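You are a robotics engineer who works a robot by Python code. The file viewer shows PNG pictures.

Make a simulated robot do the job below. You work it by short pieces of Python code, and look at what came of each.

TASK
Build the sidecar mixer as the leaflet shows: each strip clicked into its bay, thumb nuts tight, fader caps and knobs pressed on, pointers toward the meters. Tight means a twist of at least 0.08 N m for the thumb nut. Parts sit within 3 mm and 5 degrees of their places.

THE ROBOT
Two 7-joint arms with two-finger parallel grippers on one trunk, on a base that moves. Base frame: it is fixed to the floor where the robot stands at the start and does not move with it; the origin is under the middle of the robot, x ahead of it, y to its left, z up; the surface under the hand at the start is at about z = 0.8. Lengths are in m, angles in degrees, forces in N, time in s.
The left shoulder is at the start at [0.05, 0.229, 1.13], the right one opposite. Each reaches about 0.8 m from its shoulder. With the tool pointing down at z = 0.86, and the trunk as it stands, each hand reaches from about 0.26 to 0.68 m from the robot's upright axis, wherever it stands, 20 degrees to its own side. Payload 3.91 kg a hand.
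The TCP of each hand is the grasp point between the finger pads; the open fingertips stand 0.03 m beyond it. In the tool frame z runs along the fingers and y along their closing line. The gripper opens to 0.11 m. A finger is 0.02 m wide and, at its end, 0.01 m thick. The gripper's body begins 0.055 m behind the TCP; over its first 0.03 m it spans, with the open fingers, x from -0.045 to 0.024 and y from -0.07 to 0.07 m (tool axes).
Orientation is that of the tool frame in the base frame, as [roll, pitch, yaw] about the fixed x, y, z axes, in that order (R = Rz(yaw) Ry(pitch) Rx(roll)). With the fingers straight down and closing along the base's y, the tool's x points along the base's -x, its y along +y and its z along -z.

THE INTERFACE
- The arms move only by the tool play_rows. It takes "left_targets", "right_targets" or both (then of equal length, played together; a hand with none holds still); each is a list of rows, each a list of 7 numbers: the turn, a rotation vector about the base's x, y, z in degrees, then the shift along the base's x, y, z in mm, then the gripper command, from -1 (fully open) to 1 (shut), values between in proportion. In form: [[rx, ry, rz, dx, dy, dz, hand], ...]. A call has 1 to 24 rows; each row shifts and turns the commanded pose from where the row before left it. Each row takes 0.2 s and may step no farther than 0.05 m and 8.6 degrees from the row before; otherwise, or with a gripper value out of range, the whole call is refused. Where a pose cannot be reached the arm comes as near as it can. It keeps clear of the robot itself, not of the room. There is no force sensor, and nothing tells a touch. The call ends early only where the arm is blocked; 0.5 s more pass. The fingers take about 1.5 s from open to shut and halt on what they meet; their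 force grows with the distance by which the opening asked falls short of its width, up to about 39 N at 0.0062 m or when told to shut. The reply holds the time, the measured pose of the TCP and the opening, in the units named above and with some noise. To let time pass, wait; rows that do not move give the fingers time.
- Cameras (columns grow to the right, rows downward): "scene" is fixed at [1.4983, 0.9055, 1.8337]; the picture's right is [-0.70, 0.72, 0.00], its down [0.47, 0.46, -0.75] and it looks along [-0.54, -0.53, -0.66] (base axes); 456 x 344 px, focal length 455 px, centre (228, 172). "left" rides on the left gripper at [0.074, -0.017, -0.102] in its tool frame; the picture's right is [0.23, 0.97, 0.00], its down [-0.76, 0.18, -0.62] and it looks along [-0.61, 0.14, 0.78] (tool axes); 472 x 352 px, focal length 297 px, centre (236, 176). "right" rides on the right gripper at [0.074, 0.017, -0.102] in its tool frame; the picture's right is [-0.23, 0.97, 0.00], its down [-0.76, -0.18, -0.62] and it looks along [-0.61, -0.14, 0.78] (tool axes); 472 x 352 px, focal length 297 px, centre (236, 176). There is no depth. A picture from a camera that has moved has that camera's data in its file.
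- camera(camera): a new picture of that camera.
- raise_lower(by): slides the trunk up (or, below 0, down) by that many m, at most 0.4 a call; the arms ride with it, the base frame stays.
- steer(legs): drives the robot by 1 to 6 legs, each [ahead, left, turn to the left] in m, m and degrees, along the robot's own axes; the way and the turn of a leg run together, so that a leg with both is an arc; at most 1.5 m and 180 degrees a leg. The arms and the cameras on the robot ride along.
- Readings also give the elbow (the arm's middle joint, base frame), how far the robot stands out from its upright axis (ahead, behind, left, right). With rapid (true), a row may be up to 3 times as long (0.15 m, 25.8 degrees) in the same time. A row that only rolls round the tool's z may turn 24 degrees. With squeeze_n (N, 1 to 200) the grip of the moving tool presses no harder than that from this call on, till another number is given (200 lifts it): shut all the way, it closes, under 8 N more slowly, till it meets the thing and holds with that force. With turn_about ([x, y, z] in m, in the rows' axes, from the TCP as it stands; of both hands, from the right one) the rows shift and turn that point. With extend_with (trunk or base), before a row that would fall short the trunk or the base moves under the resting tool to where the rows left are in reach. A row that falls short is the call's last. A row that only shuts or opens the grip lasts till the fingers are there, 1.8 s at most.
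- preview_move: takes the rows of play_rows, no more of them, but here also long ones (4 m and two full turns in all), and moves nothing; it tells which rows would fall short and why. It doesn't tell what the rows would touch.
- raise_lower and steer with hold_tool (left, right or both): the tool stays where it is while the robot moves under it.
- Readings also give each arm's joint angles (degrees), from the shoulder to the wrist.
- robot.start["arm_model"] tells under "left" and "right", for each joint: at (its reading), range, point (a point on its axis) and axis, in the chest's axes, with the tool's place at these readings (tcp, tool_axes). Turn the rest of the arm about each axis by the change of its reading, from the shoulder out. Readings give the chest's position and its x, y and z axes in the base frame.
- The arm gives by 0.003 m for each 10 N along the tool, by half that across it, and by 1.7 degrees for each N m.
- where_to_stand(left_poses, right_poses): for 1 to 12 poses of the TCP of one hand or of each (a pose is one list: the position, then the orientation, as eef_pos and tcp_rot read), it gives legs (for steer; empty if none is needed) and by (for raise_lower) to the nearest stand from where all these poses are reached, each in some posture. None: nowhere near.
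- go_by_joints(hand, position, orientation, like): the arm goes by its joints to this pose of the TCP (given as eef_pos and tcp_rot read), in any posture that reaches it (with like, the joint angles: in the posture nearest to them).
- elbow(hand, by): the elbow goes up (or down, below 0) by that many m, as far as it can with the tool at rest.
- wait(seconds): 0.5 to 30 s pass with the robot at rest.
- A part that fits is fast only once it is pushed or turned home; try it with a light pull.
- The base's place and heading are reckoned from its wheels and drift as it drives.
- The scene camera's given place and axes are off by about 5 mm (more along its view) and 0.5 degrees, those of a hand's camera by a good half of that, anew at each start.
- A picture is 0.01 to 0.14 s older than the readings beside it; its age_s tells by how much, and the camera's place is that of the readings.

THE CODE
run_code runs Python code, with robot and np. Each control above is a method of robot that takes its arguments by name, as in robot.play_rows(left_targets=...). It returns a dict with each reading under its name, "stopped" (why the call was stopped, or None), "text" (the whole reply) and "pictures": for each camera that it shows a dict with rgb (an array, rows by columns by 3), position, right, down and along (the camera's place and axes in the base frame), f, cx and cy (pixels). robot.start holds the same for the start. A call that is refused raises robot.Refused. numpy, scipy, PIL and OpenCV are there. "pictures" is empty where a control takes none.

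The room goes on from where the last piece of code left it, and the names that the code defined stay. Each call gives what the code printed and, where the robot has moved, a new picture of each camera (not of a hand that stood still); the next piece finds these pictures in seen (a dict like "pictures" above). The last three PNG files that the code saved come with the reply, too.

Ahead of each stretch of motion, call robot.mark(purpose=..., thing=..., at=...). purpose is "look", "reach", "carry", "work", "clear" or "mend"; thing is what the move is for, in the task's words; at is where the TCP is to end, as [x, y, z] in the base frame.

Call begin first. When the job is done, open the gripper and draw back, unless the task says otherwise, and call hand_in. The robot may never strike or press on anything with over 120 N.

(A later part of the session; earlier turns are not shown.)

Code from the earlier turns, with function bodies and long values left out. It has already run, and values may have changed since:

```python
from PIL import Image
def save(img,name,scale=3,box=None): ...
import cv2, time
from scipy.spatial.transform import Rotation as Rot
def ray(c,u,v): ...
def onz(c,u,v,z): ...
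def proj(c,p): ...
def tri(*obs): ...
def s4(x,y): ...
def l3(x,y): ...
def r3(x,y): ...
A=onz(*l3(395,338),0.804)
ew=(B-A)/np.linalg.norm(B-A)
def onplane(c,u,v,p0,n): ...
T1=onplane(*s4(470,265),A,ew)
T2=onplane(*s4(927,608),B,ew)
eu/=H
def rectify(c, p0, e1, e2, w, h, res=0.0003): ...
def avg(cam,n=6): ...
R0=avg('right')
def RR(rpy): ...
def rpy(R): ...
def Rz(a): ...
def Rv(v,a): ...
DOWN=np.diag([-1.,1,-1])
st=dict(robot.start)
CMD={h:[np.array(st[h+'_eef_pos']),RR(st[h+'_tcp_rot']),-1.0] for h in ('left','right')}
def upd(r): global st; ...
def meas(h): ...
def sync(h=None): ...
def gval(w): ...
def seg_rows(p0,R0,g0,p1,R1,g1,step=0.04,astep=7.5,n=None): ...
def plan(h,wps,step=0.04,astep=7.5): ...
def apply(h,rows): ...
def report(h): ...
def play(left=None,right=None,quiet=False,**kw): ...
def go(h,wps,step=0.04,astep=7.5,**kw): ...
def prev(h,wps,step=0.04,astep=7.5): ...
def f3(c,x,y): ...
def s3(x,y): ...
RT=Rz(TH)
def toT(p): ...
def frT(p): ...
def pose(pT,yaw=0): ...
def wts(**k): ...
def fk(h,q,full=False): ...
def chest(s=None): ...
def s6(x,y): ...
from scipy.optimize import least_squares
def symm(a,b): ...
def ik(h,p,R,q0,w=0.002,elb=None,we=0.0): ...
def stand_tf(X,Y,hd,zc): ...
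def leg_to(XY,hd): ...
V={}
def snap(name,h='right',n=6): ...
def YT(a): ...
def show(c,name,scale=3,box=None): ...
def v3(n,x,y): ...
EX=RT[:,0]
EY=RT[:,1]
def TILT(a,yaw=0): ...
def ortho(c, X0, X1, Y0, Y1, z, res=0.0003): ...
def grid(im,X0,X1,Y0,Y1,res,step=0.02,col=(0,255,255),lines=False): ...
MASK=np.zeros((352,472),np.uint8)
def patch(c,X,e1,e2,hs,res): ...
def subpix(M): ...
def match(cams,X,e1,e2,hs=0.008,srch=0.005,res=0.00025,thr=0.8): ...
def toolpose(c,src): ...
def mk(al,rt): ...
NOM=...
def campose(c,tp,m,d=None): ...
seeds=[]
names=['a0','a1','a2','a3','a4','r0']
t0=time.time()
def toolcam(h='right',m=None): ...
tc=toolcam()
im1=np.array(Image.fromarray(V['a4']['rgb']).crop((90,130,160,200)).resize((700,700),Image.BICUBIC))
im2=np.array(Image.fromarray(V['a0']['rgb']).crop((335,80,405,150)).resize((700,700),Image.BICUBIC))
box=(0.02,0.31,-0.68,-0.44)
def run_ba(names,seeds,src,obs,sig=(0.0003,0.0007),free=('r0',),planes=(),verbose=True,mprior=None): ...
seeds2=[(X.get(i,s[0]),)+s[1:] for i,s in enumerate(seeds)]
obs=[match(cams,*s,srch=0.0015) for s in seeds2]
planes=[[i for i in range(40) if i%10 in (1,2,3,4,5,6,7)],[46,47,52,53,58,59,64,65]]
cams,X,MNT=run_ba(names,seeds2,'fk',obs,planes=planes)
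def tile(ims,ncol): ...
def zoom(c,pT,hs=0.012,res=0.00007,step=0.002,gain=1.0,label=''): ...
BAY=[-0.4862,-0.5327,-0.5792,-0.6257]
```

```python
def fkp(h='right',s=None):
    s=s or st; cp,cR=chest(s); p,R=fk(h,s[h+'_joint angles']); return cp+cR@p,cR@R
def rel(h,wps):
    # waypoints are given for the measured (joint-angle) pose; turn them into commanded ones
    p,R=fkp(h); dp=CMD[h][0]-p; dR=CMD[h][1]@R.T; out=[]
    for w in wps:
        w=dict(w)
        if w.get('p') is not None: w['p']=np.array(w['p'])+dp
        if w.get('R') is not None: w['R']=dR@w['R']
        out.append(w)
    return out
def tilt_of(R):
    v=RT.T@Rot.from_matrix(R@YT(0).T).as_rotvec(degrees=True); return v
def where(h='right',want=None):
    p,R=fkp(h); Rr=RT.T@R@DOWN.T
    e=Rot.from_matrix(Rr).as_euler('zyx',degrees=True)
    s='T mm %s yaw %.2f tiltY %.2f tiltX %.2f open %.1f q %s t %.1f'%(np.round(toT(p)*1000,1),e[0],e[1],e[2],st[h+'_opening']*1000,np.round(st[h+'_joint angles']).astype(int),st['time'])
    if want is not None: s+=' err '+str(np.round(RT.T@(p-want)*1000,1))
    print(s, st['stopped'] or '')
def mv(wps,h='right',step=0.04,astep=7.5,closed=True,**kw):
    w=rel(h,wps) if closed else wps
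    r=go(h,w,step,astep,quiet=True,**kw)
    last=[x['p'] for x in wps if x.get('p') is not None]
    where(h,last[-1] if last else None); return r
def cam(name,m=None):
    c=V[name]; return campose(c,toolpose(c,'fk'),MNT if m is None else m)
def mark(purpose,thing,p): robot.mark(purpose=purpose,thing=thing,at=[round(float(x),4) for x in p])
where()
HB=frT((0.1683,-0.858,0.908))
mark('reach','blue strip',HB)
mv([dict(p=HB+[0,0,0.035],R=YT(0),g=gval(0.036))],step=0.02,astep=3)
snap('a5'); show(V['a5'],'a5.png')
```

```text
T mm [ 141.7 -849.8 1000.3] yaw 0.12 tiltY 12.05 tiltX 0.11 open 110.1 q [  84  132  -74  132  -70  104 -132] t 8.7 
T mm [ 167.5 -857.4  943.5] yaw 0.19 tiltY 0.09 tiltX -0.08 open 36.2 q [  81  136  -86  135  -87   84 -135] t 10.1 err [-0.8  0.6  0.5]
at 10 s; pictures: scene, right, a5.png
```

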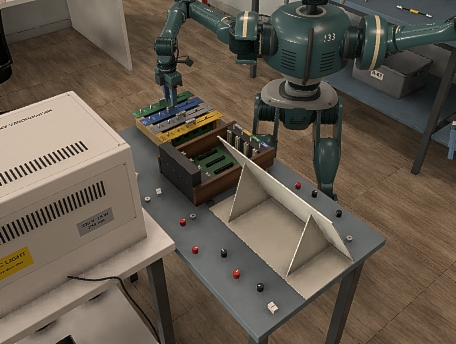

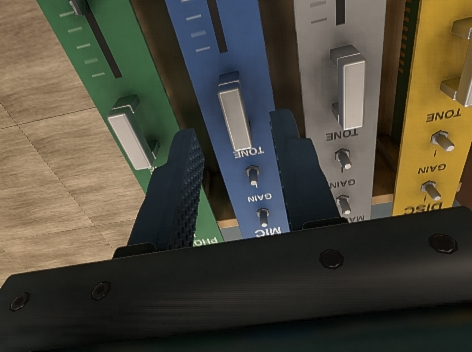

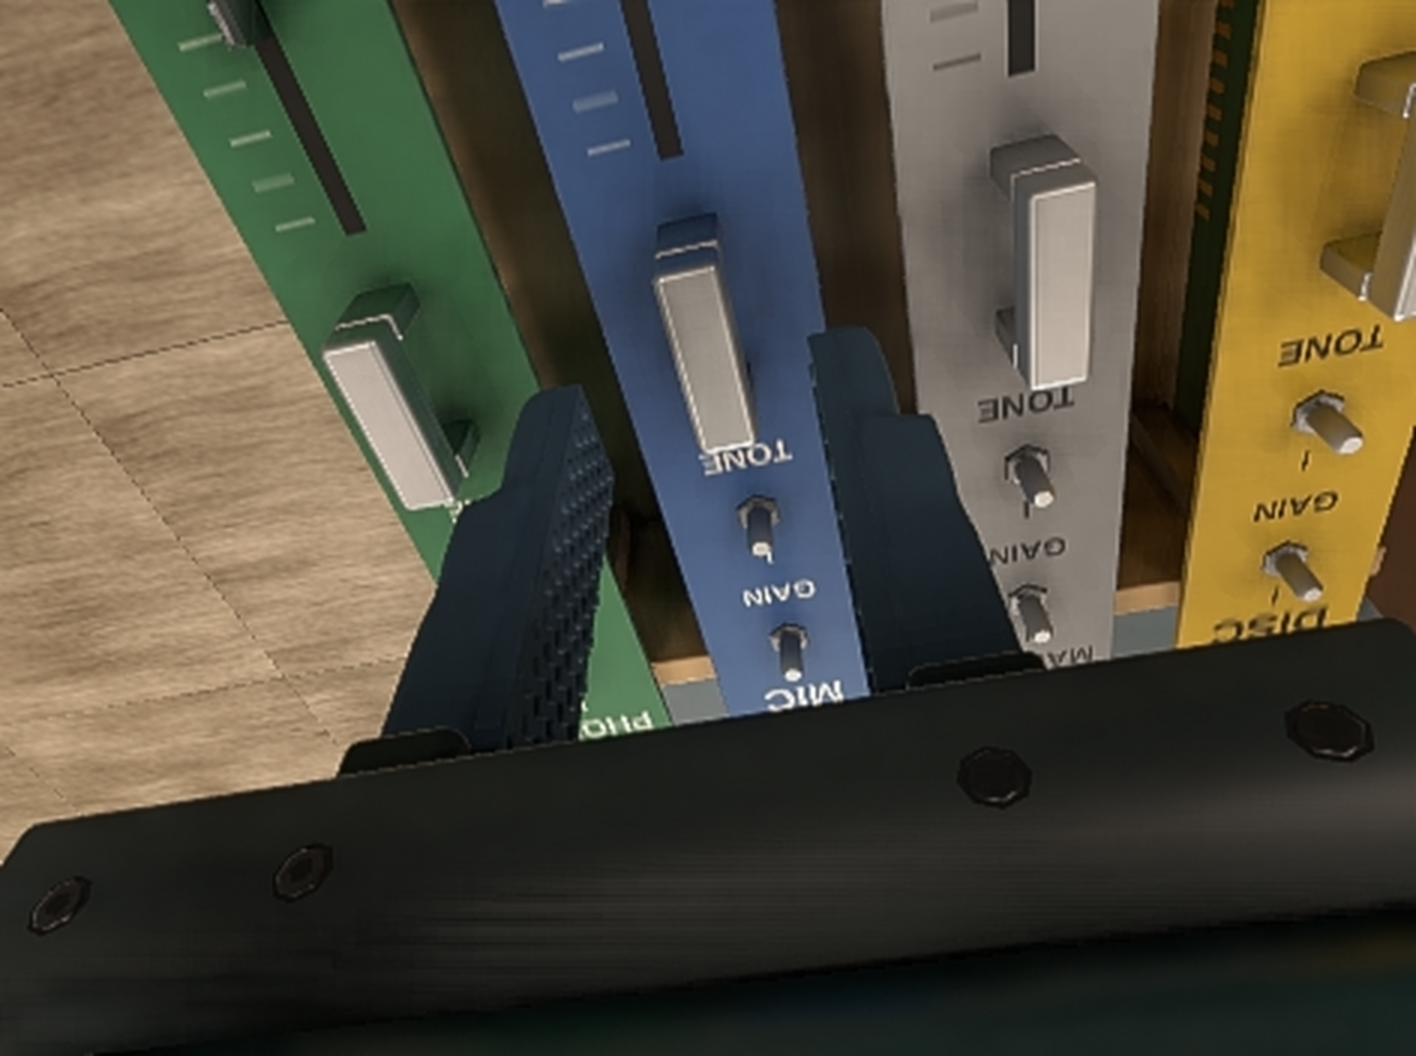

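```python
def fmask(opening):
    m=np.zeros((352,472),np.uint8); tc=toolcam()
    cv2.fillPoly(m,[np.round(np.array([(0,840),(25,815),(1400,608),(1416,620),(1416,1056),(0,1056)])/3).astype(np.int32)],255)
    for s in (-1,1):
        for (z0,z1,t,wx) in ((0.029,0.005,0.013,0.011),(0.008,-0.05,0.02,0.013),(-0.04,-0.06,0.024,0.016)):
            pts=np.array([[x,s*(opening/2+y),z] for x in(-wx,wx) for y in(-0.001,t) for z in(z0,z1)])
            cv2.fillConvexPoly(m,cv2.convexHull(np.round(proj(tc,pts)).astype(np.int32)),255)
    return m
V['a5']['mask']=fmask(0.0362)
names=['a0','a1','a2','a3','a4','a5','r0']
cams['a5']=cam('a5')
seeds2=[(X.get(i,s[0]),)+s[1:] for i,s in enumerate(seeds)]
for Y in (-0.7336,-0.7957,-0.858,-0.92):
    for Xh in (0.1505,0.186): seeds2.append((frT((Xh,Y,0.9)),EX,EY,0.006))
obs=[match(cams,*s,srch=0.002) for s in seeds2]
cams,X,MNT=run_ba(names,seeds2,'fk',obs,planes=planes)
tc=toolcam()
fo=[(1046,287,1,0.1101),(808,336,1,0.0362),(375,430,-1,0.1101),(581,385,-1,0.0362)]
f=lambda p: np.concatenate([proj(tc,[p[0],p[2]+s*(o/2+p[3]),p[1]])-np.array([x,y])/3 for x,y,s,o in fo])
r=least_squares(f,[0.01,0.03,0,0]); print(r.x*1000,r.fun)
fo=[(1047,390,1,0.1101),(420,512,-1,0.1101),(614,475,-1,0.0362)]
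r=least_squares(f,[-0.01,0.03,0,0]); print(r.x*1000,r.fun)
save(tile([zoom(cams['a5'],(0.1683,Y,0.900),0.024,0.00014,0.002,label='a5') for Y in (-0.7957,-0.858,-0.92)]+[zoom(cams['a5'],(0.2245,Y,0.889),label='a5') for Y in (-0.7336,-0.7957,-0.858)]+[zoom(cams['a4'],(0.2245,Y,0.889),label='a4') for Y in (-0.7957,-0.858,-0.92)],3),'h.png',1)
```

```text
fk cost 82.3 nobs 164 med px 0.046079596885903136 mount mm [ 2.215  -0.5921  2.5773] deg [-0.1075  0.0125  0.0607]
   a0 12 [ 0.1  -0.02 -0.27] [-0.    0.   -0.04]
   a1 24 [-0.23 -0.02  0.25] [ 0.01 -0.01  0.05]
   a2 29 [ 0.06 -0.35  0.13] [ 0.02  0.01 -0.03]
   a3 29 [ 0.12  0.27 -0.21] [ 0.   -0.02  0.01]
   a4 19 [-0.28  0.04  0.03] [-0.    0.01  0.  ]
   a5 12 [ 0.13  0.02 -0.3 ] [0.   0.01 0.  ]
   r0 39 [1.32 2.91 0.39] [-0.02 -0.01  0.69]
planes [np.float64(0.874), np.float64(0.8677)]
[ 9.5004 30.7551 -1.301   0.8858] [ 0.0427 -0.1043  0.0099  0.3762  0.0005 -0.3779 -0.0567  0.0871]
[-8.5685 30.0386 -1.1898  0.7313] [-0.0151 -0.0771  0.0409  0.2089 -0.0235 -0.1197]
at 10 s; pictures: h.png
```

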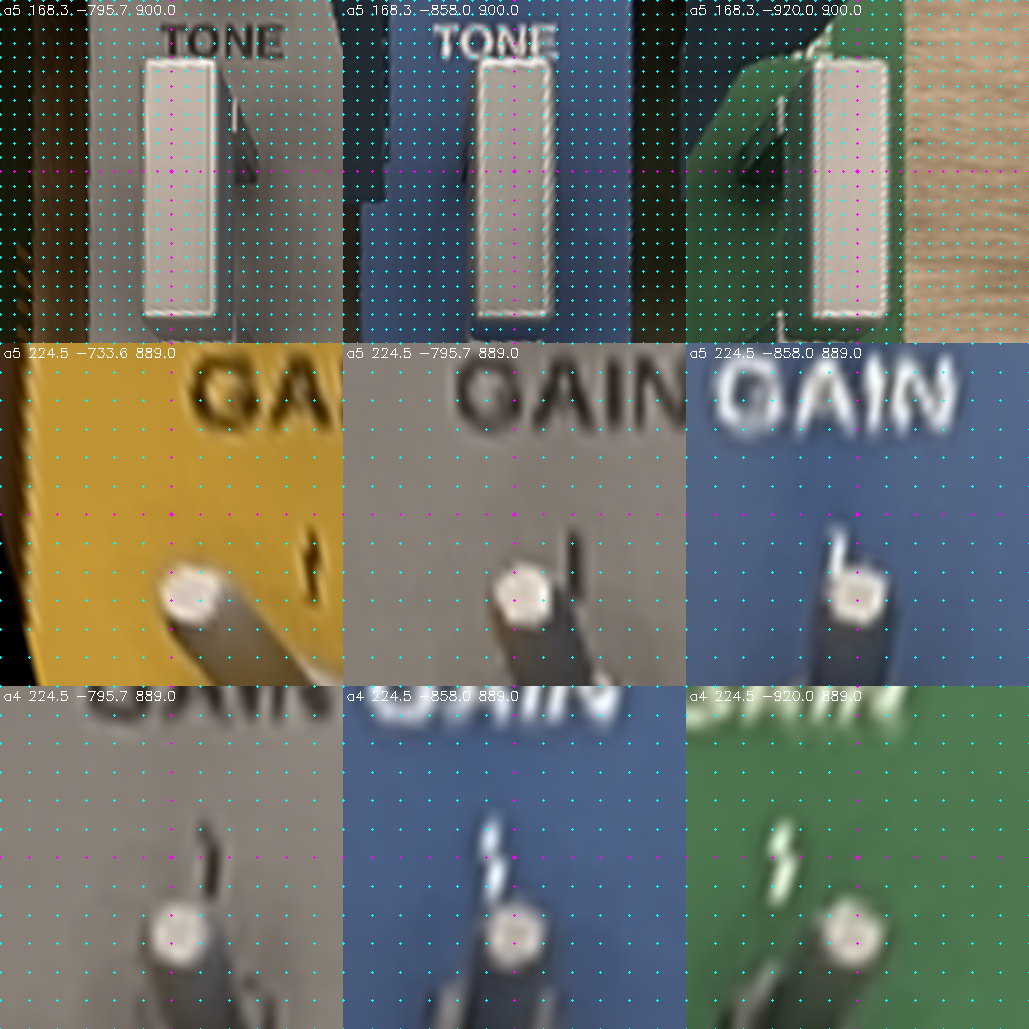

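```python
FO=[(1046,287,1,0.1101,1),(808,336,1,0.0362,1),(375,430,-1,0.1101,1),(581,385,-1,0.0362,1),(1047,390,1,0.1101,-1),(420,512,-1,0.1101,-1),(614,475,-1,0.0362,-1)]
def finger_res(m):
    tc=toolcam(m=m)
    return np.concatenate([proj(tc,[sx*0.009,s*(o/2+0.0008),0.030])-np.array([x,y])/3 for x,y,s,o,sx in FO])
def run_ba(names,seeds,src,obs,sig=(0.0003,0.0007),free=('r0',),planes=(),verbose=True):
    tps={n_:toolpose(V[n_],src) for n_ in names}
    idx=[i for i,o in enumerate(obs) if len(o)>1]; nv=len(names)
    X0=np.array([seeds[i][0] for i in idx])
    pl=[[idx.index(i) for i in g if i in idx] for g in planes]
    oi={n_:[j for j,i in enumerate(idx) if n_ in obs[i]] for n_ in names}; ou={n_:np.array([obs[idx[j]][n_] for j in oi[n_]]).reshape(-1,2) for n_ in names}
    def cams(x): return {n_:campose(V[n_],tps[n_],x[:6],x[6+6*k:12+6*k]) for k,n_ in enumerate(names)}
    def f(x):
        cs=cams(x); X=x[6+6*nv:].reshape(-1,3); r=[]
        for n_ in names: r.append(((proj(cs[n_],X[oi[n_]])-ou[n_])/0.15).ravel())
        r.append(x[:6]/np.r_[[0.003]*3,[0.005]*3]); r.append(finger_res(x[:6])/0.4)
        for k,n_ in enumerate(names):
            s=np.r_[[sig[0]]*3,[sig[1]]*3]
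            if n_ in free: s=np.r_[0.01,0.01,sig[0],sig[1],sig[1],0.02]
            r.append(x[6+6*k:12+6*k]/s)
        for g in pl: r.append((X[g,2]-X[g,2].mean())/0.0002)
        return np.concatenate(r)
    r=least_squares(f,np.r_[MNT,np.zeros(6*nv),X0.ravel()],loss='soft_l1',x_scale=0.001,max_nfev=40)
    x=r.x; no=sum(2*len(v) for v in oi.values())
    if verbose:
        print(src,'cost',round(r.cost,1),'nobs',no//2,'med px',np.median(np.abs(r.fun[:no]))*0.15,'mount mm',x[:3]*1000,'deg',np.degrees(x[3:6]),'finger',np.round(finger_res(x[:6]),1))
        for k,n_ in enumerate(names): print('  ',n_,len(oi[n_]),np.round(x[6+6*k:9+6*k]*1000,2),np.round(np.degrees(x[9+6*k:12+6*k]),2))
        Xr=x[6+6*nv:].reshape(-1,3); print('planes',[round(Xr[g,2].mean(),4) for g in pl])
    return cams(x),dict(zip(idx,x[6+6*nv:].reshape(-1,3))),x[:6]
cams,X,MNT=run_ba(names,seeds2,'fk',obs,planes=planes)
for i,x in X.items():
    if i>=len(seeds) or i in (46,47,52,53,58,59,64,65,41,81): print(i,np.round(toT(x)*1000,1),list(obs[i].keys()))
ZP=np.mean([X[i][2] for i in planes[0] if i in X]); print(ZP)
BAY=[-0.4862,-0.5327,-0.5792,-0.6257]
RK=dict(yellow=-0.7342,grey=-0.7962,blue=-0.8582,green=-0.9202)
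save(tile([zoom(cams[k],(0.058,Y,0.883),gain=1.8,label=k) for k in('a1','a2') for Y in BAY]+[zoom(cams[k],(Xg,Y,0.868),gain=1.2,label=k) for k,Xg in(('a2',0.076),('a2',0.279)) for Y in BAY],4),'g.png',1)
save(tile([zoom(cams[k],(0.047,Y,ZP),label=k) for k,Y in (('a2',RK['yellow']),('a3',RK['grey']),('a3',RK['blue']),('r0',RK['green']))]+[zoom(cams[k],(0.168,RK[Y],ZP+0.0243),0.024,0.00014,0.002,label=k) for k,Y in (('a3','yellow'),('a5','grey'),('a5','blue'),('a5','green'),('a3','grey'),('a4','grey'),('a4','blue'),('a4','green'))],4),'h.png',1)
```

```text
fk cost 87.3 nobs 164 med px 0.04748197960550727 mount mm [1.7115 0.5854 2.2957] deg [-0.0959  0.0053  0.0106] finger [ 0.4  0.3  0.1  0.8 -0.  -0.1  0.2  0.4 -0.1 -0.4 -0.1 -0.3 -0.2 -0.5]
   a0 12 [ 0.45  0.   -0.24] [-0.   -0.01 -0.03]
   a1 24 [-0.14 -0.06  0.21] [ 0.01 -0.01  0.06]
   a2 29 [-0.08 -0.31  0.07] [ 0.02  0.02 -0.02]
   a3 29 [-0.    0.31 -0.15] [-0.   -0.01  0.01]
   a4 19 [-0.29  0.02  0.08] [-0.01  0.01  0.  ]
   a5 12 [ 0.19  0.03 -0.38] [0. 0. 0.]
   r0 39 [1.26 2.74 0.4 ] [-0.02 -0.01  0.7 ]
planes [np.float64(0.8741), np.float64(0.8678)]
41 [ 114.5 -464.6  807.7] ['a2', 'a1']
46 [  76.8 -486.7  867.8] ['a2', 'a1', 'r0']
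47 [ 274.4 -486.8  867.9] ['a2', 'a0', 'a1', 'r0']
52 [  76.6 -532.4  867.8] ['a2', 'a1']
53 [ 274.6 -532.8  867.8] ['a2', 'a0', 'a1', 'r0']
58 [  77.  -578.7  867.8] ['a2', 'a1', 'r0']
59 [ 274.6 -578.7  867.8] ['a2', 'a0', 'a1', 'r0']
64 [  76.8 -625.   867.8] ['a2', 'a1', 'r0']
65 [ 277.  -626.4  867.8] ['a2', 'r0']
81 [  73.7 -678.2  802.4] ['a3', 'r0']
83 [ 149.9 -732.1  897.5] ['a4', 'a3', 'r0']
85 [ 150.4 -794.6  897.9] ['a5', 'a2', 'a4', 'r0']
86 [ 186.2 -794.5  897.5] ['a5', 'a4', 'r0']
87 [ 150.7 -856.8  897.3] ['a5', 'a3', 'a4', 'r0']
89 [ 150.7 -919.   897.1] ['a5', 'a3', 'a4']
0.874126065971378
at 10 s; pictures: g.png, h.png
```

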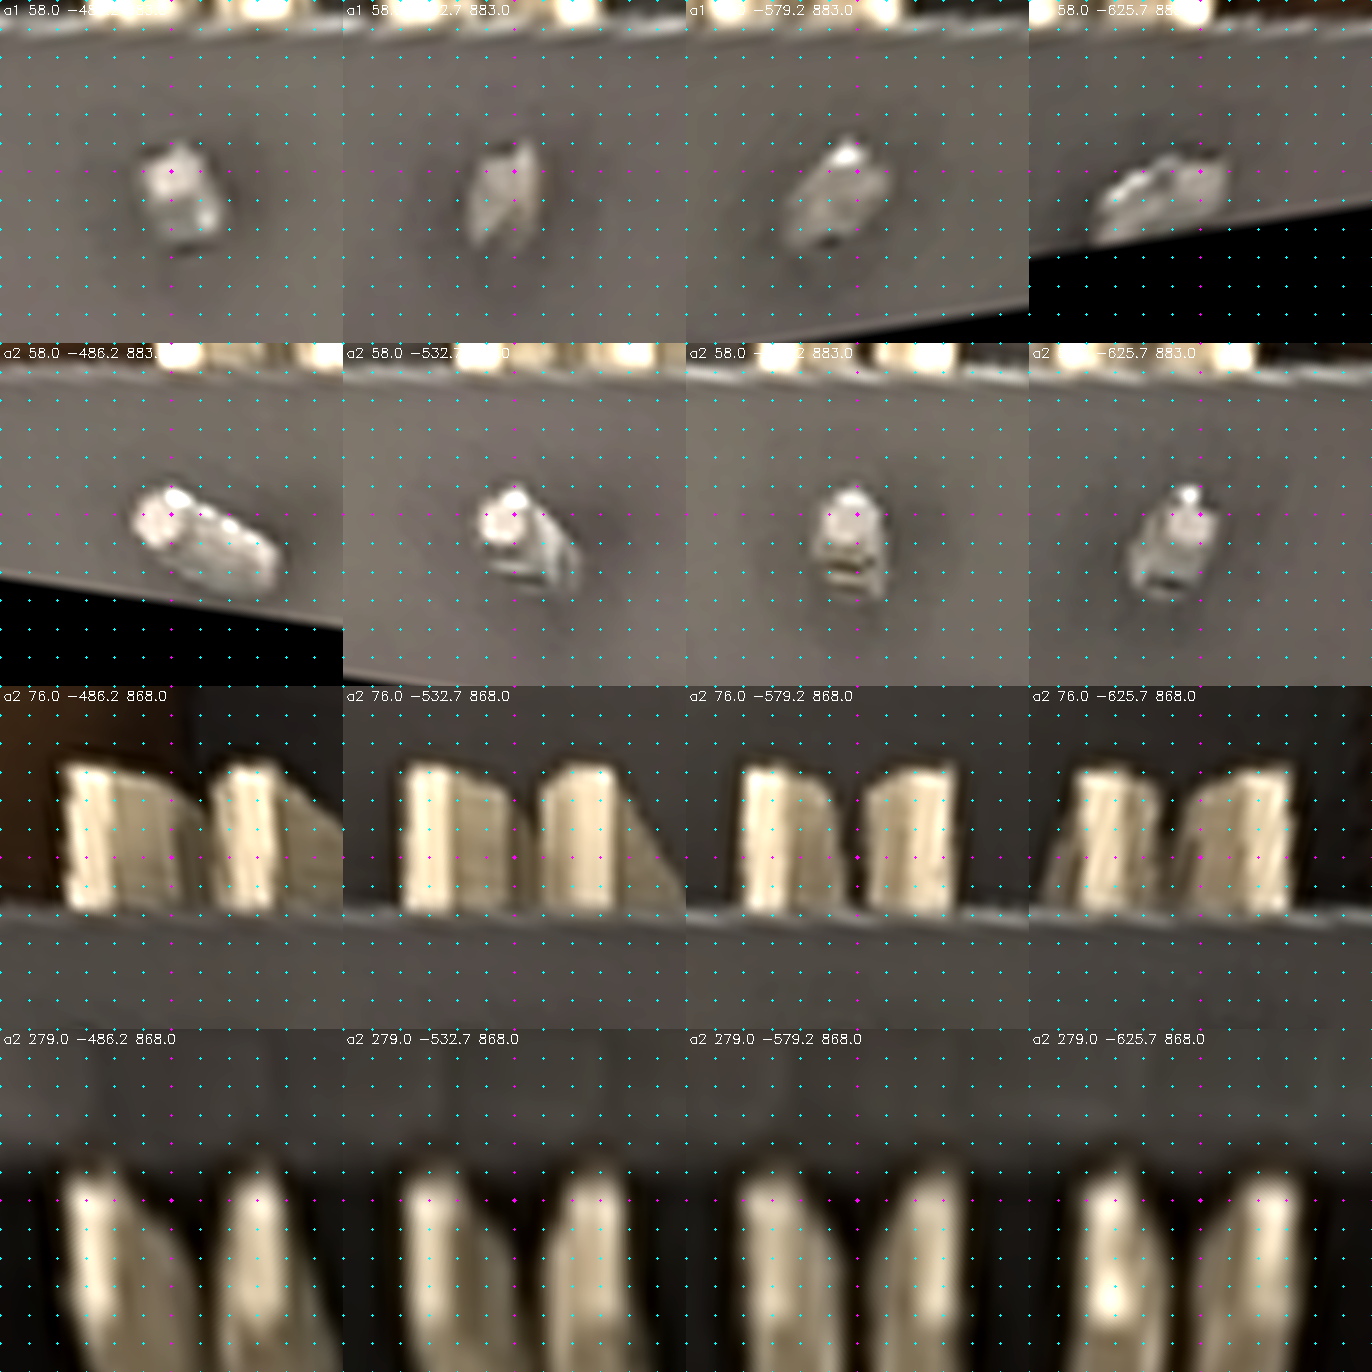

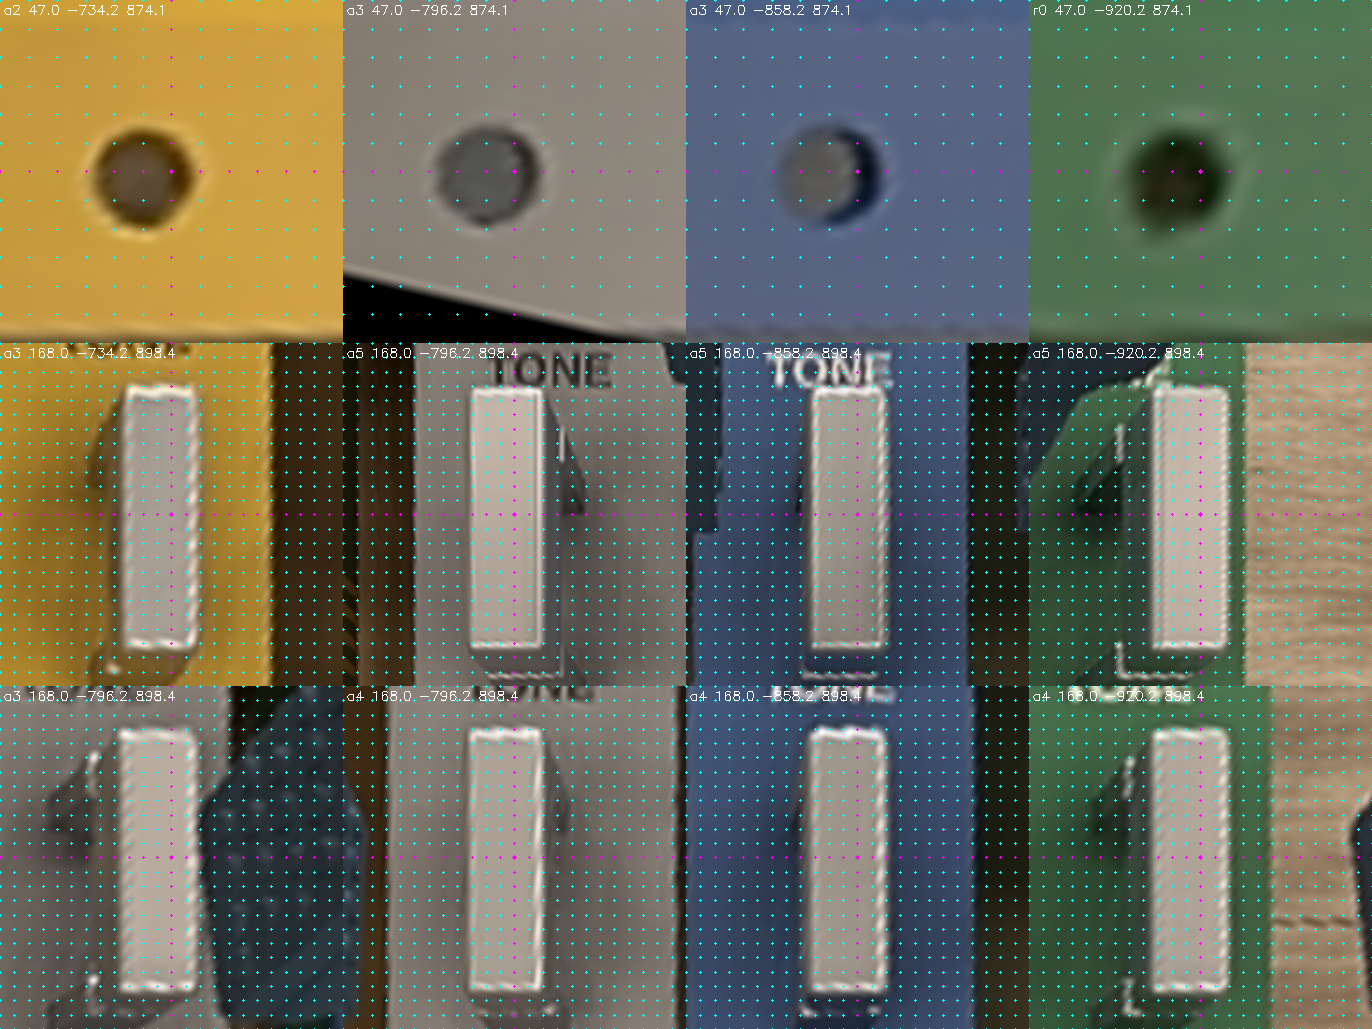

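```python
BAY=dict(blue=-0.4859,green=-0.5323,yellow=-0.5788,grey=-0.6252)
RK=dict(yellow=-0.7327,grey=-0.7948,blue=-0.8571,green=-0.9190)
HB=frT((0.1676,RK['blue'],0.908))
mv([dict(p=HB,R=YT(-0.2))],step=0.015)
snap('b0')
mv([dict(g=1.0,n=1)],closed=False)
snap('b1'); show(V['b0'],'b0.png');show(V['b1'],'b1.png')
```

```text
T mm [ 166.6 -857.4  906.4] yaw -0.38 tiltY 0.11 tiltX -0.14 open 36.2 q [  82  135  -95  135  -93   79 -134] t 11.1 err [-1.  -0.3 -1.6] 
T mm [ 166.7 -856.9  906.3] yaw -0.28 tiltY 0.11 tiltX -0.13 open 11.5 q [  82  135  -95  135  -93   79 -134] t 11.8
at 12 s; pictures: scene, right, b0.png, b1.png
```

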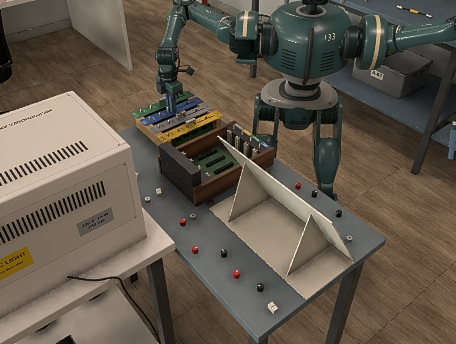

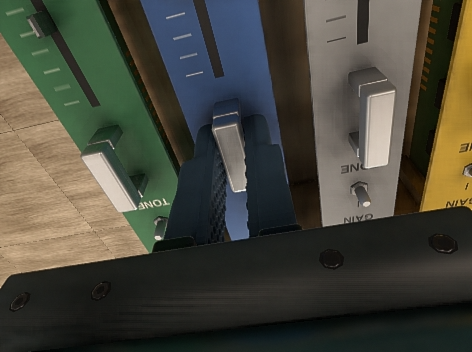

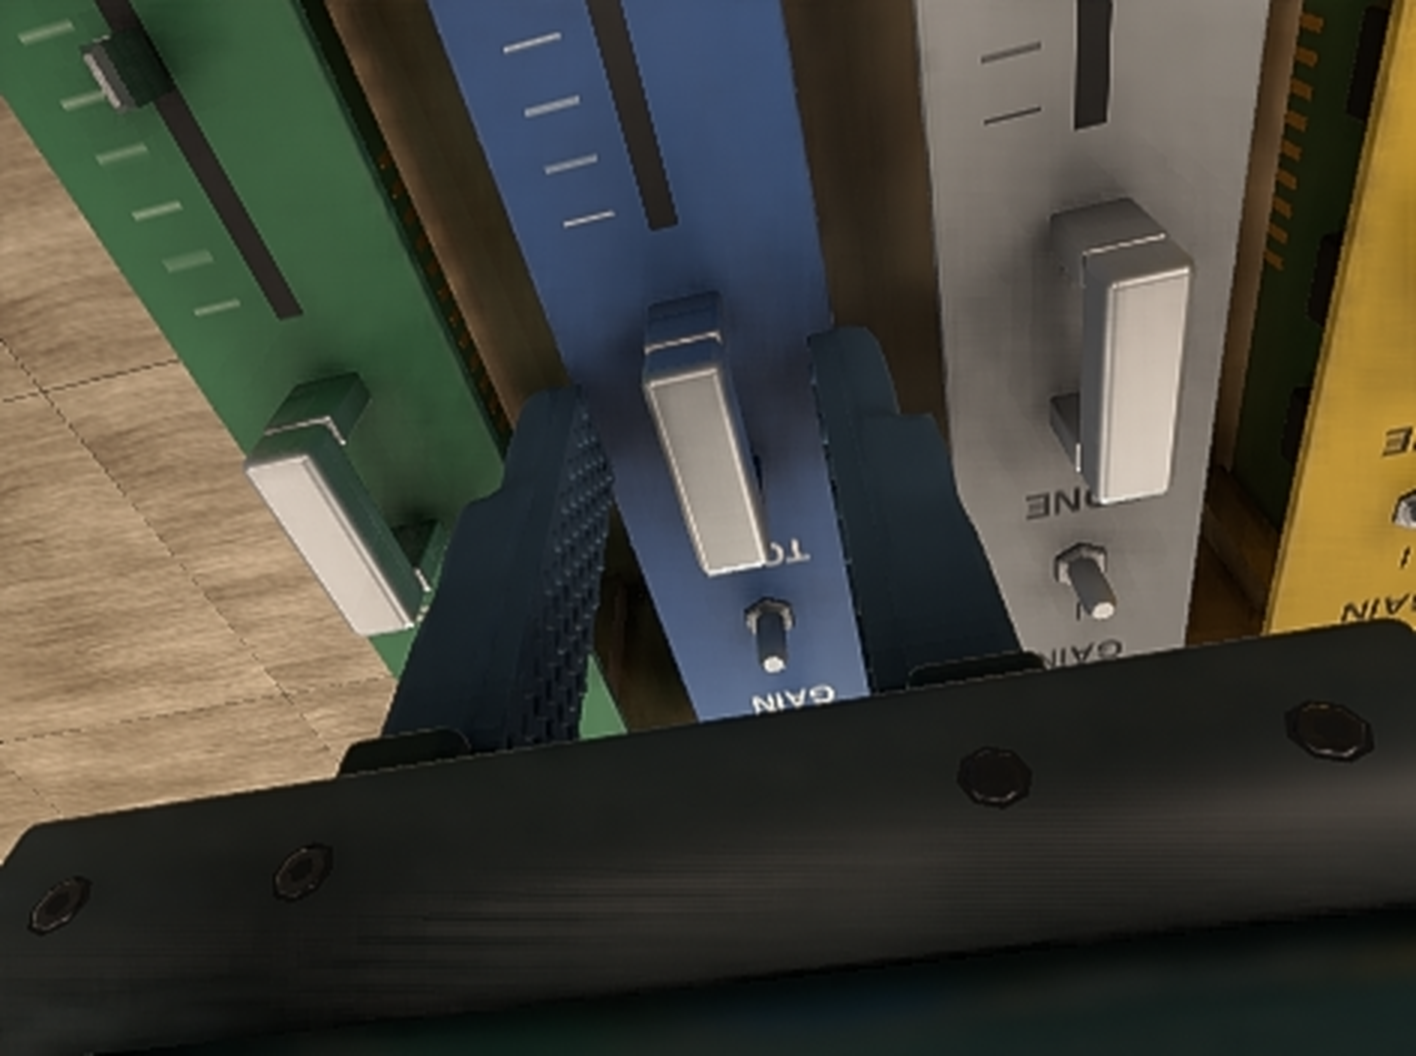

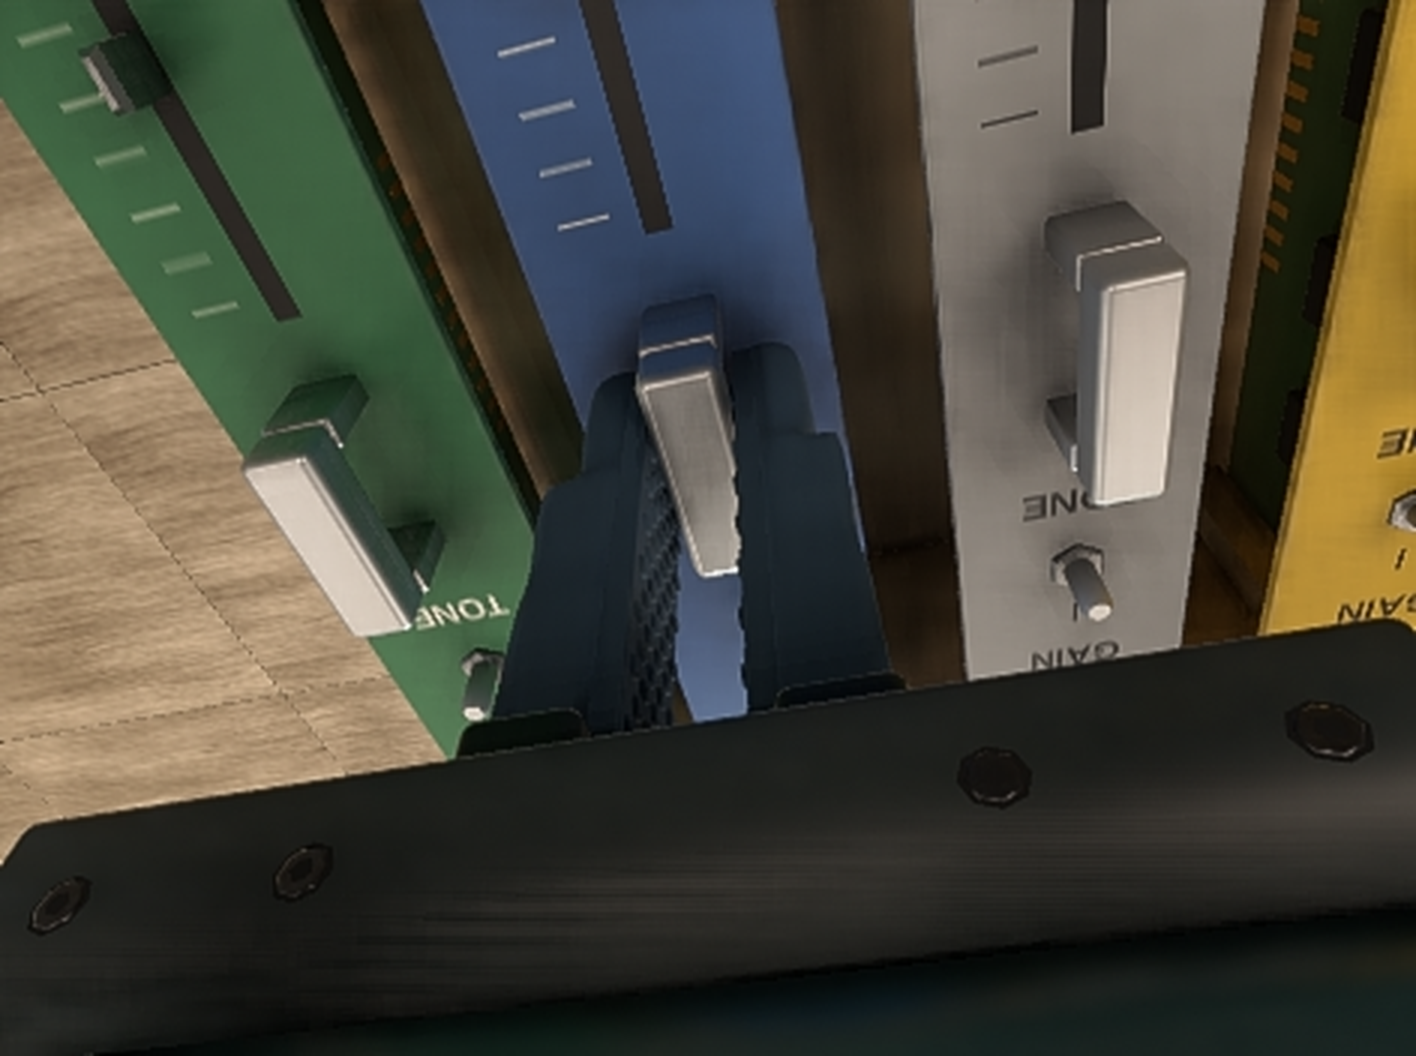

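```python
tc=toolcam()
for q in [(25,822),(0,860),(1395,618),(1416,625),(700,722)]:
    print(q,onplane(tc,q[0]/3,q[1]/3,np.array([0,0,-0.055]),np.array([0,0,1.]))*1000)
# leaflet edge
a0,a1,a2=cams['a0'],cams['a1'],cams['a2']
p,e=tri((a1,868/3,257/3),(a0,196,41)); print(toT(p),e)
p0=p
pl=[X[i] for i in (71,72,73) if i in X]; print([toT(x) for x in pl])
nl=np.cross(eu,ew); pm=np.mean(pl,0)
for c,q in ((a1,(861/3,690/3)),(a1,(868/3,257/3)),(a0,(108,256)),(a0,(196,41))):
    print(toT(onplane(c,*q,pm,nl)))
print(toT(T1),toT(T2))
box=(0.10,0.33,-0.50,-0.36)
save(np.hstack([grid(ortho(cams[k],*box,z,0.0003),*box,0.0003,0.01) for k,z in(('a1',0.885),('a2',0.885),('a0',0.885))]),'g.png',1)
```

```text
(25, 822) [ 22.8545 -55.1361 -55.    ]
(0, 860) [ 18.2059 -61.467  -55.    ]
(1395, 618) [ 22.282   54.6958 -55.    ]
(1416, 625) [ 21.2037  56.2982 -55.    ]
(700, 722) [ 22.482    4.9012 -55.    ]
[ 0.1316 -0.4189  0.8111] [array([-0.3,  0.4]), array([ 0.3, -0.3])]
[array([ 0.1992, -0.3645,  0.9188]), array([ 0.2041, -0.3349,  0.9269]), array([ 0.2176, -0.4035,  0.9508])]
[ 0.2302 -0.4182  0.972 ]
[ 0.133  -0.4173  0.8054]
[ 0.2936 -0.4063  1.0806]
[ 0.1335 -0.419   0.8063]
[ 0.2978 -0.4199  1.0736] [ 0.2911 -0.0055  1.0673]
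at 12 s; pictures: g.png
```

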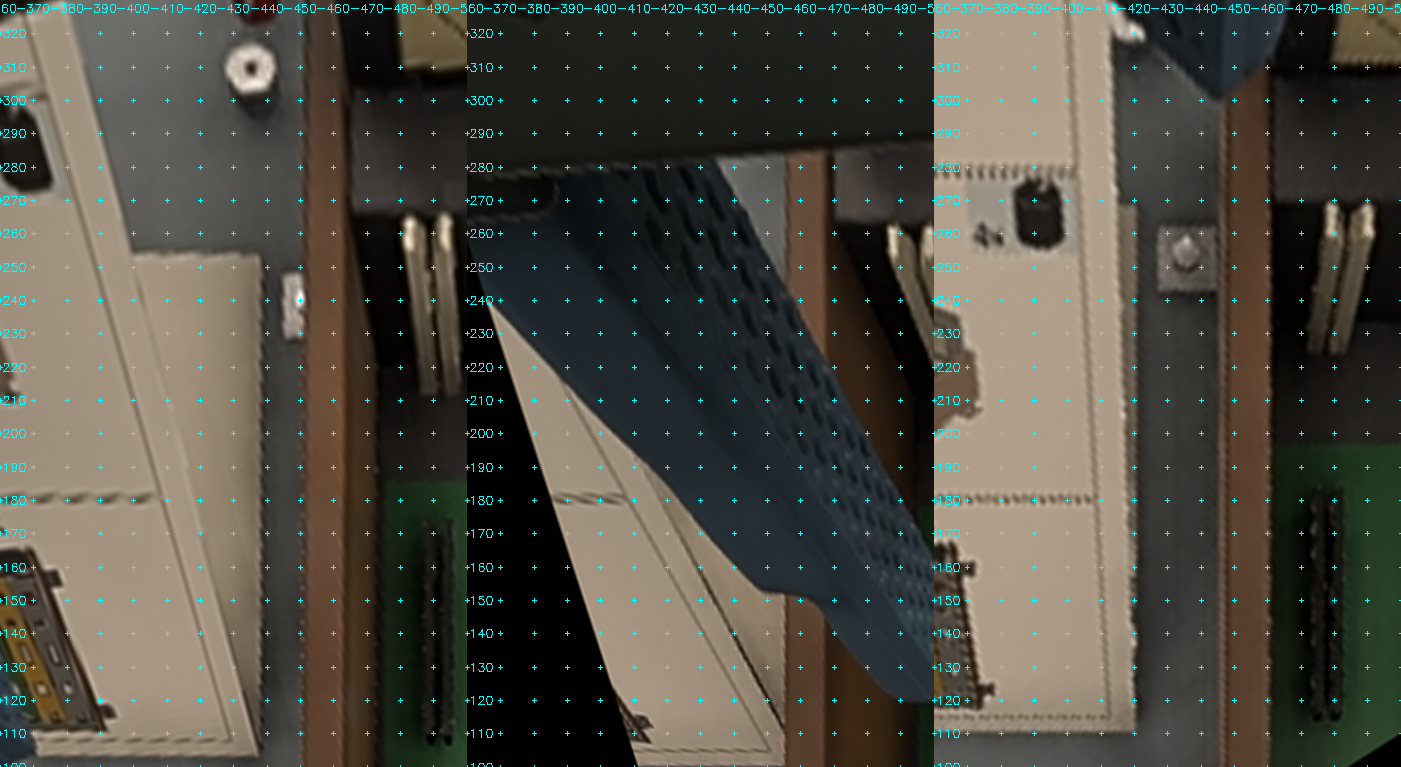

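```python
G0=toT(fkp()[0]); off=G0-np.array([0.1676,RK['blue'],ZP]); print(off)
TB=np.array([0.1785+off[0],BAY['blue']+off[1],0.871+off[2]])
mark('carry','blue strip',frT(TB))
mv([dict(p=frT(G0+[0,0,0.03]),step=0.015),dict(p=frT(G0+[0,0,0.085]),step=0.03),dict(p=frT(G0+[0.005,0.02,0.108]),step=0.035),
    dict(p=frT((TB[0],TB[1]-0.03,1.014)),R=YT(-0.1),step=0.045),dict(p=frT((TB[0],TB[1],1.0)),step=0.02),dict(p=frT((TB[0],TB[1],0.978)),step=0.012)])
snap('b2'); show(V['b2'],'b2.png'); Sx=avg('scene'); show(Sx,'s.png',8,(130,80,290,220))
```

```text
[-0.0009  0.0002  0.0322]
T mm [ 179.5 -486.1  979.4] yaw -0.38 tiltY -0.33 tiltX 0.05 open 11.4 q [ 81  54 -71 114 -91 103 -76] t 15.6 err [ 1.9 -0.4  1.4]
at 16 s; pictures: scene, right, b2.png, s.png
```

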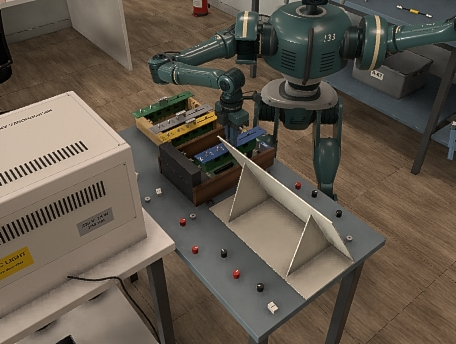

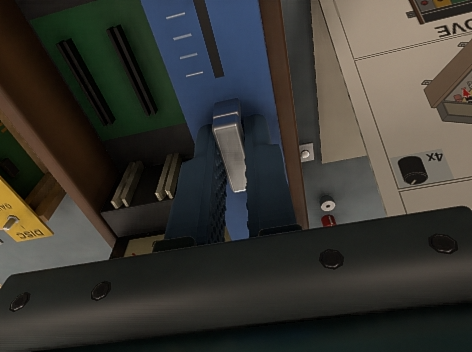

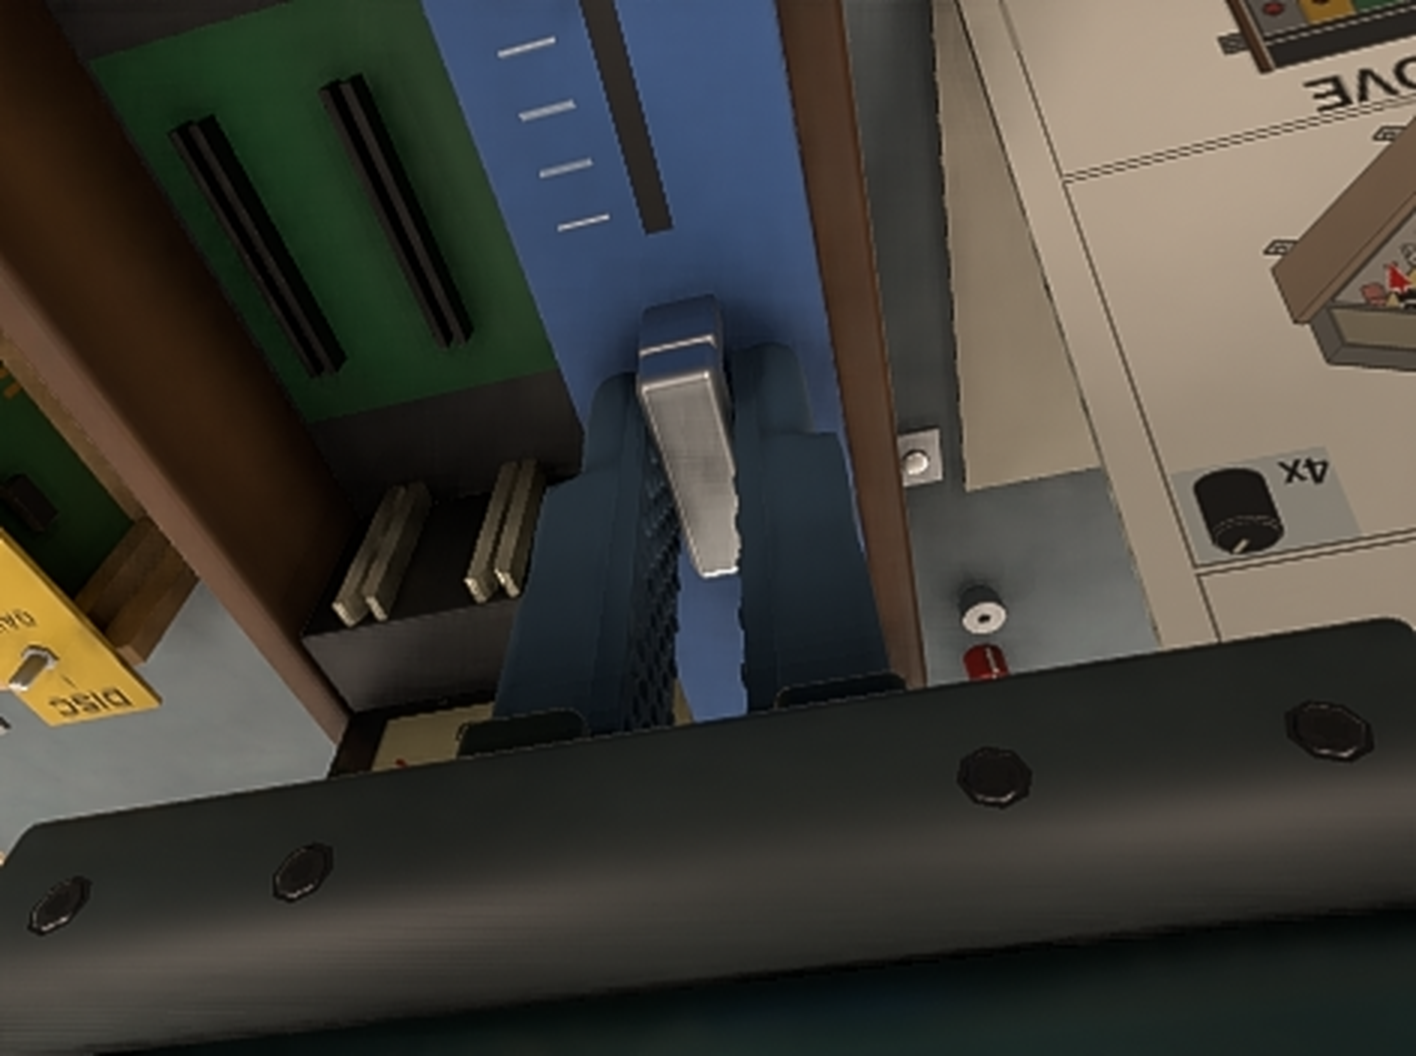

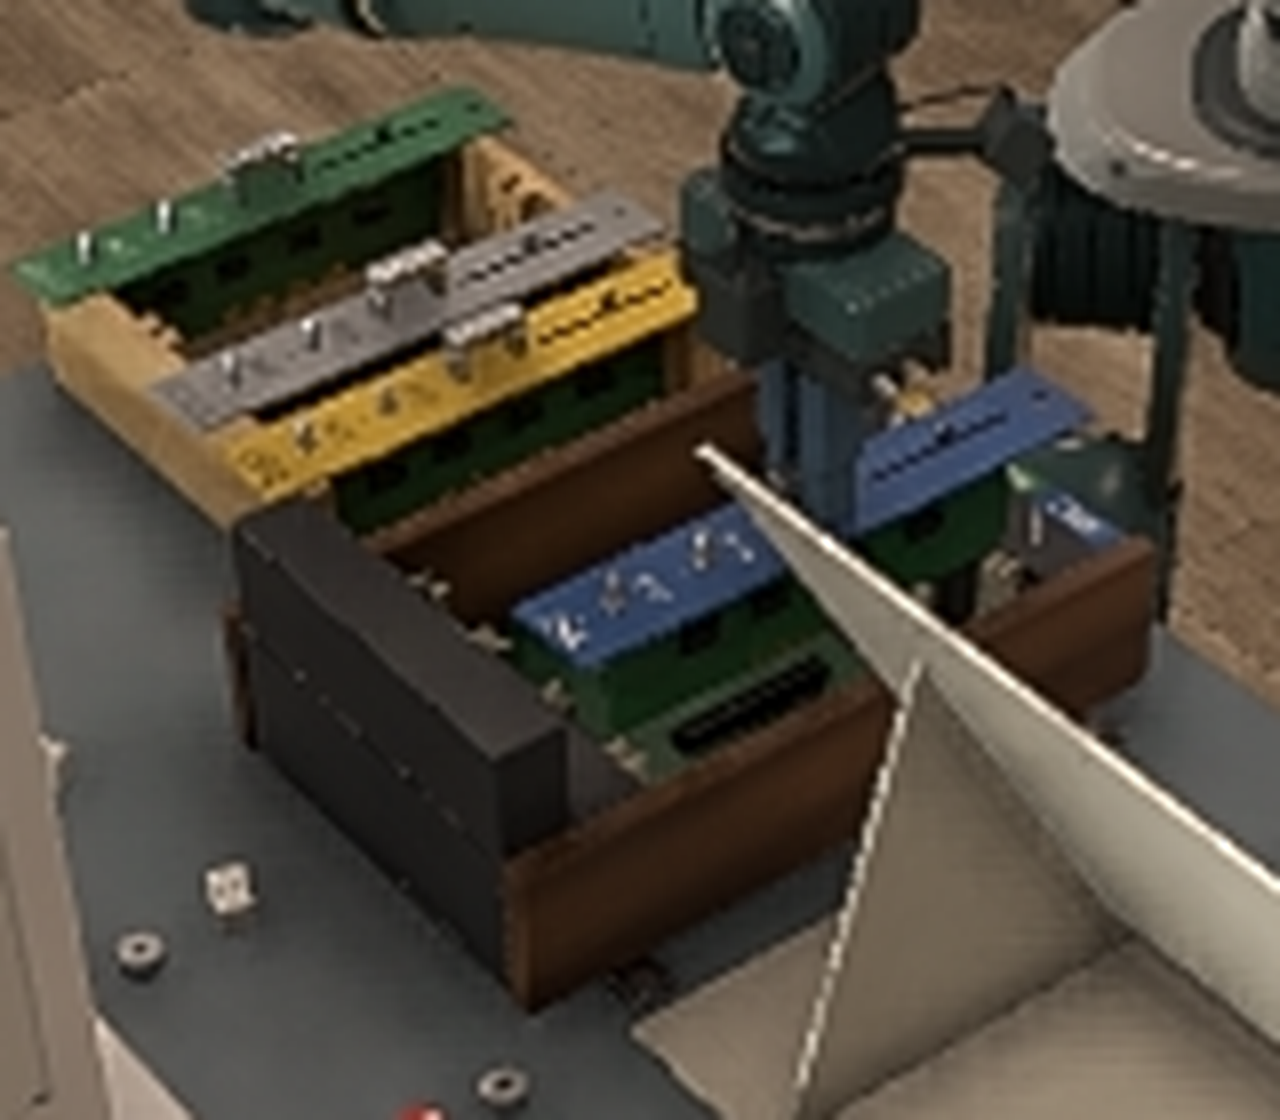

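```python
def locate(name,refs,pts,srch=0.004,thr=0.8):
    c=cam(name); c['mask']=V[name].get('mask',fmask(V[name]['st']['right_opening']))
    out=[]
    for (pT,hs) in pts:
        Xp=frT(pT)
        for rf in refs:
            o=match({'n':c,'r':cams[rf]},Xp,EX,EY,hs,srch,thr=thr)
            if o:
                d=toT(onz(c,*o['n'],Xp[2]))-toT(onz(cams[rf],*o['r'],Xp[2])); out.append(d); print(np.round(np.array(pT)*1000),rf,np.round(d[:2]*1000,2)); 
    return out
locate('b2',['a2','a3','a1'],[((0.278,-0.625,0.867),0.007),((0.278,-0.579,0.867),0.007),((0.1145,-0.647,0.8072),0.005),((0.24,-0.647,0.8072),0.005),((0.138,-0.625,0.812),0.008),((0.138,-0.579,0.812),0.008),((0.218,-0.625,0.812),0.008),((0.218,-0.579,0.812),0.008),((0.295,-0.722,ZP),0.007)])
for n_ in ('a5','b0','b1','b2'):
    c=V[n_]; pf,Rf=toolpose(c,'fk')
    for src in ('read','cam'):
        p,R=toolpose(c,src); print(n_,src,np.round(RT.T@(p-pf)*1000,1),np.round(RT.T@Rot.from_matrix(R@Rf.T).as_rotvec(degrees=True),2),end=' | ')
    print('cmd',np.round(RT.T@(c['cmd'][0]-pf)*1000,1),np.round(RT.T@Rot.from_matrix(c['cmd'][1]@Rf.T).as_rotvec(degrees=True),2))
```

```text
[ 278. -625.  867.] a2 [-0.14 -0.82]
[ 278. -625.  867.] a3 [ 0.95 -1.35]
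[ 114. -647.  807.] a2 [ 0.42 -0.69]
[ 114. -647.  807.] a1 [0.34 0.7 ]
[ 295. -722.  874.] a2 [ 0.78 -0.1 ]
[ 295. -722.  874.] a1 [ 0.56 -0.03]
a5 read [-0.1  0.3  0. ] [-0.02  0.11 -0.19] | a5 cam [-2.6 -0.5  1.6] [ 0.02 -0.04 -0.13] | cmd [-0.8 -0.8 -0.7] [-0.06 -0.14 -0.31]
b0 read [ 0.1 -0.4  1.2] [-0.06 -0.    0.08] | b0 cam [ 0.2 -0.5  5. ] [ 0.   -0.02 -0.05] | cmd [ 0.1 -0.5  0.9] [ 0.08 -0.25 -0.13]
b1 read [-0.2  0.8  1.3] [ 0.03 -0.01  0.08] | b1 cam [-0.6 -0.9  4.9] [ 0.14 -0.13  0.05] | cmd [ 0.1 -1.   0.9] [ 0.08 -0.25 -0.24]
b2 read [-0.9 -0.5 -0.4] [-0.05  0.03 -0.02] | b2 cam [-1.5 -0.2  2.1] [-0.04  0.14  0.04] | cmd [-1.8 -0.7 -0.5] [0.02 0.08 0.04]
at 16 s; pictures: none, as the robot has not moved
```

```python
RB=Rv(EY,0.11)@Rv(EX,-0.1)@YT(-0.1)
mv([dict(p=frT((TB[0]+0.0002,TB[1],0.968)),R=RB,n=1),dict(p=frT((TB[0]+0.0002,TB[1],0.945)),step=0.008)])
if abs(toT(fkp()[0])[2]-0.945)<0.003:
    mv([dict(p=frT((TB[0]+0.0002,TB[1],0.922)),R=RB,step=0.008)])
snap('b3'); show(V['b3'],'b3.png'); Sx=avg('scene'); show(Sx,'s.png',8,(130,80,290,220))
```

```text
T mm [ 177.4 -486.1  946. ] yaw -0.10 tiltY 0.22 tiltX -0.25 open 11.4 q [ 77  55 -73 114 -94  99 -76] t 16.8 err [-0.4 -0.5  1. ] 
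T mm [ 177.2 -485.   921.9] yaw -0.05 tiltY -0.11 tiltX -0.20 open 11.4 q [ 76  55 -76 114 -96  96 -76] t 18.2 err [-0.6  0.7 -0.1]
at 18 s; pictures: scene, right, b3.png, s.png
```

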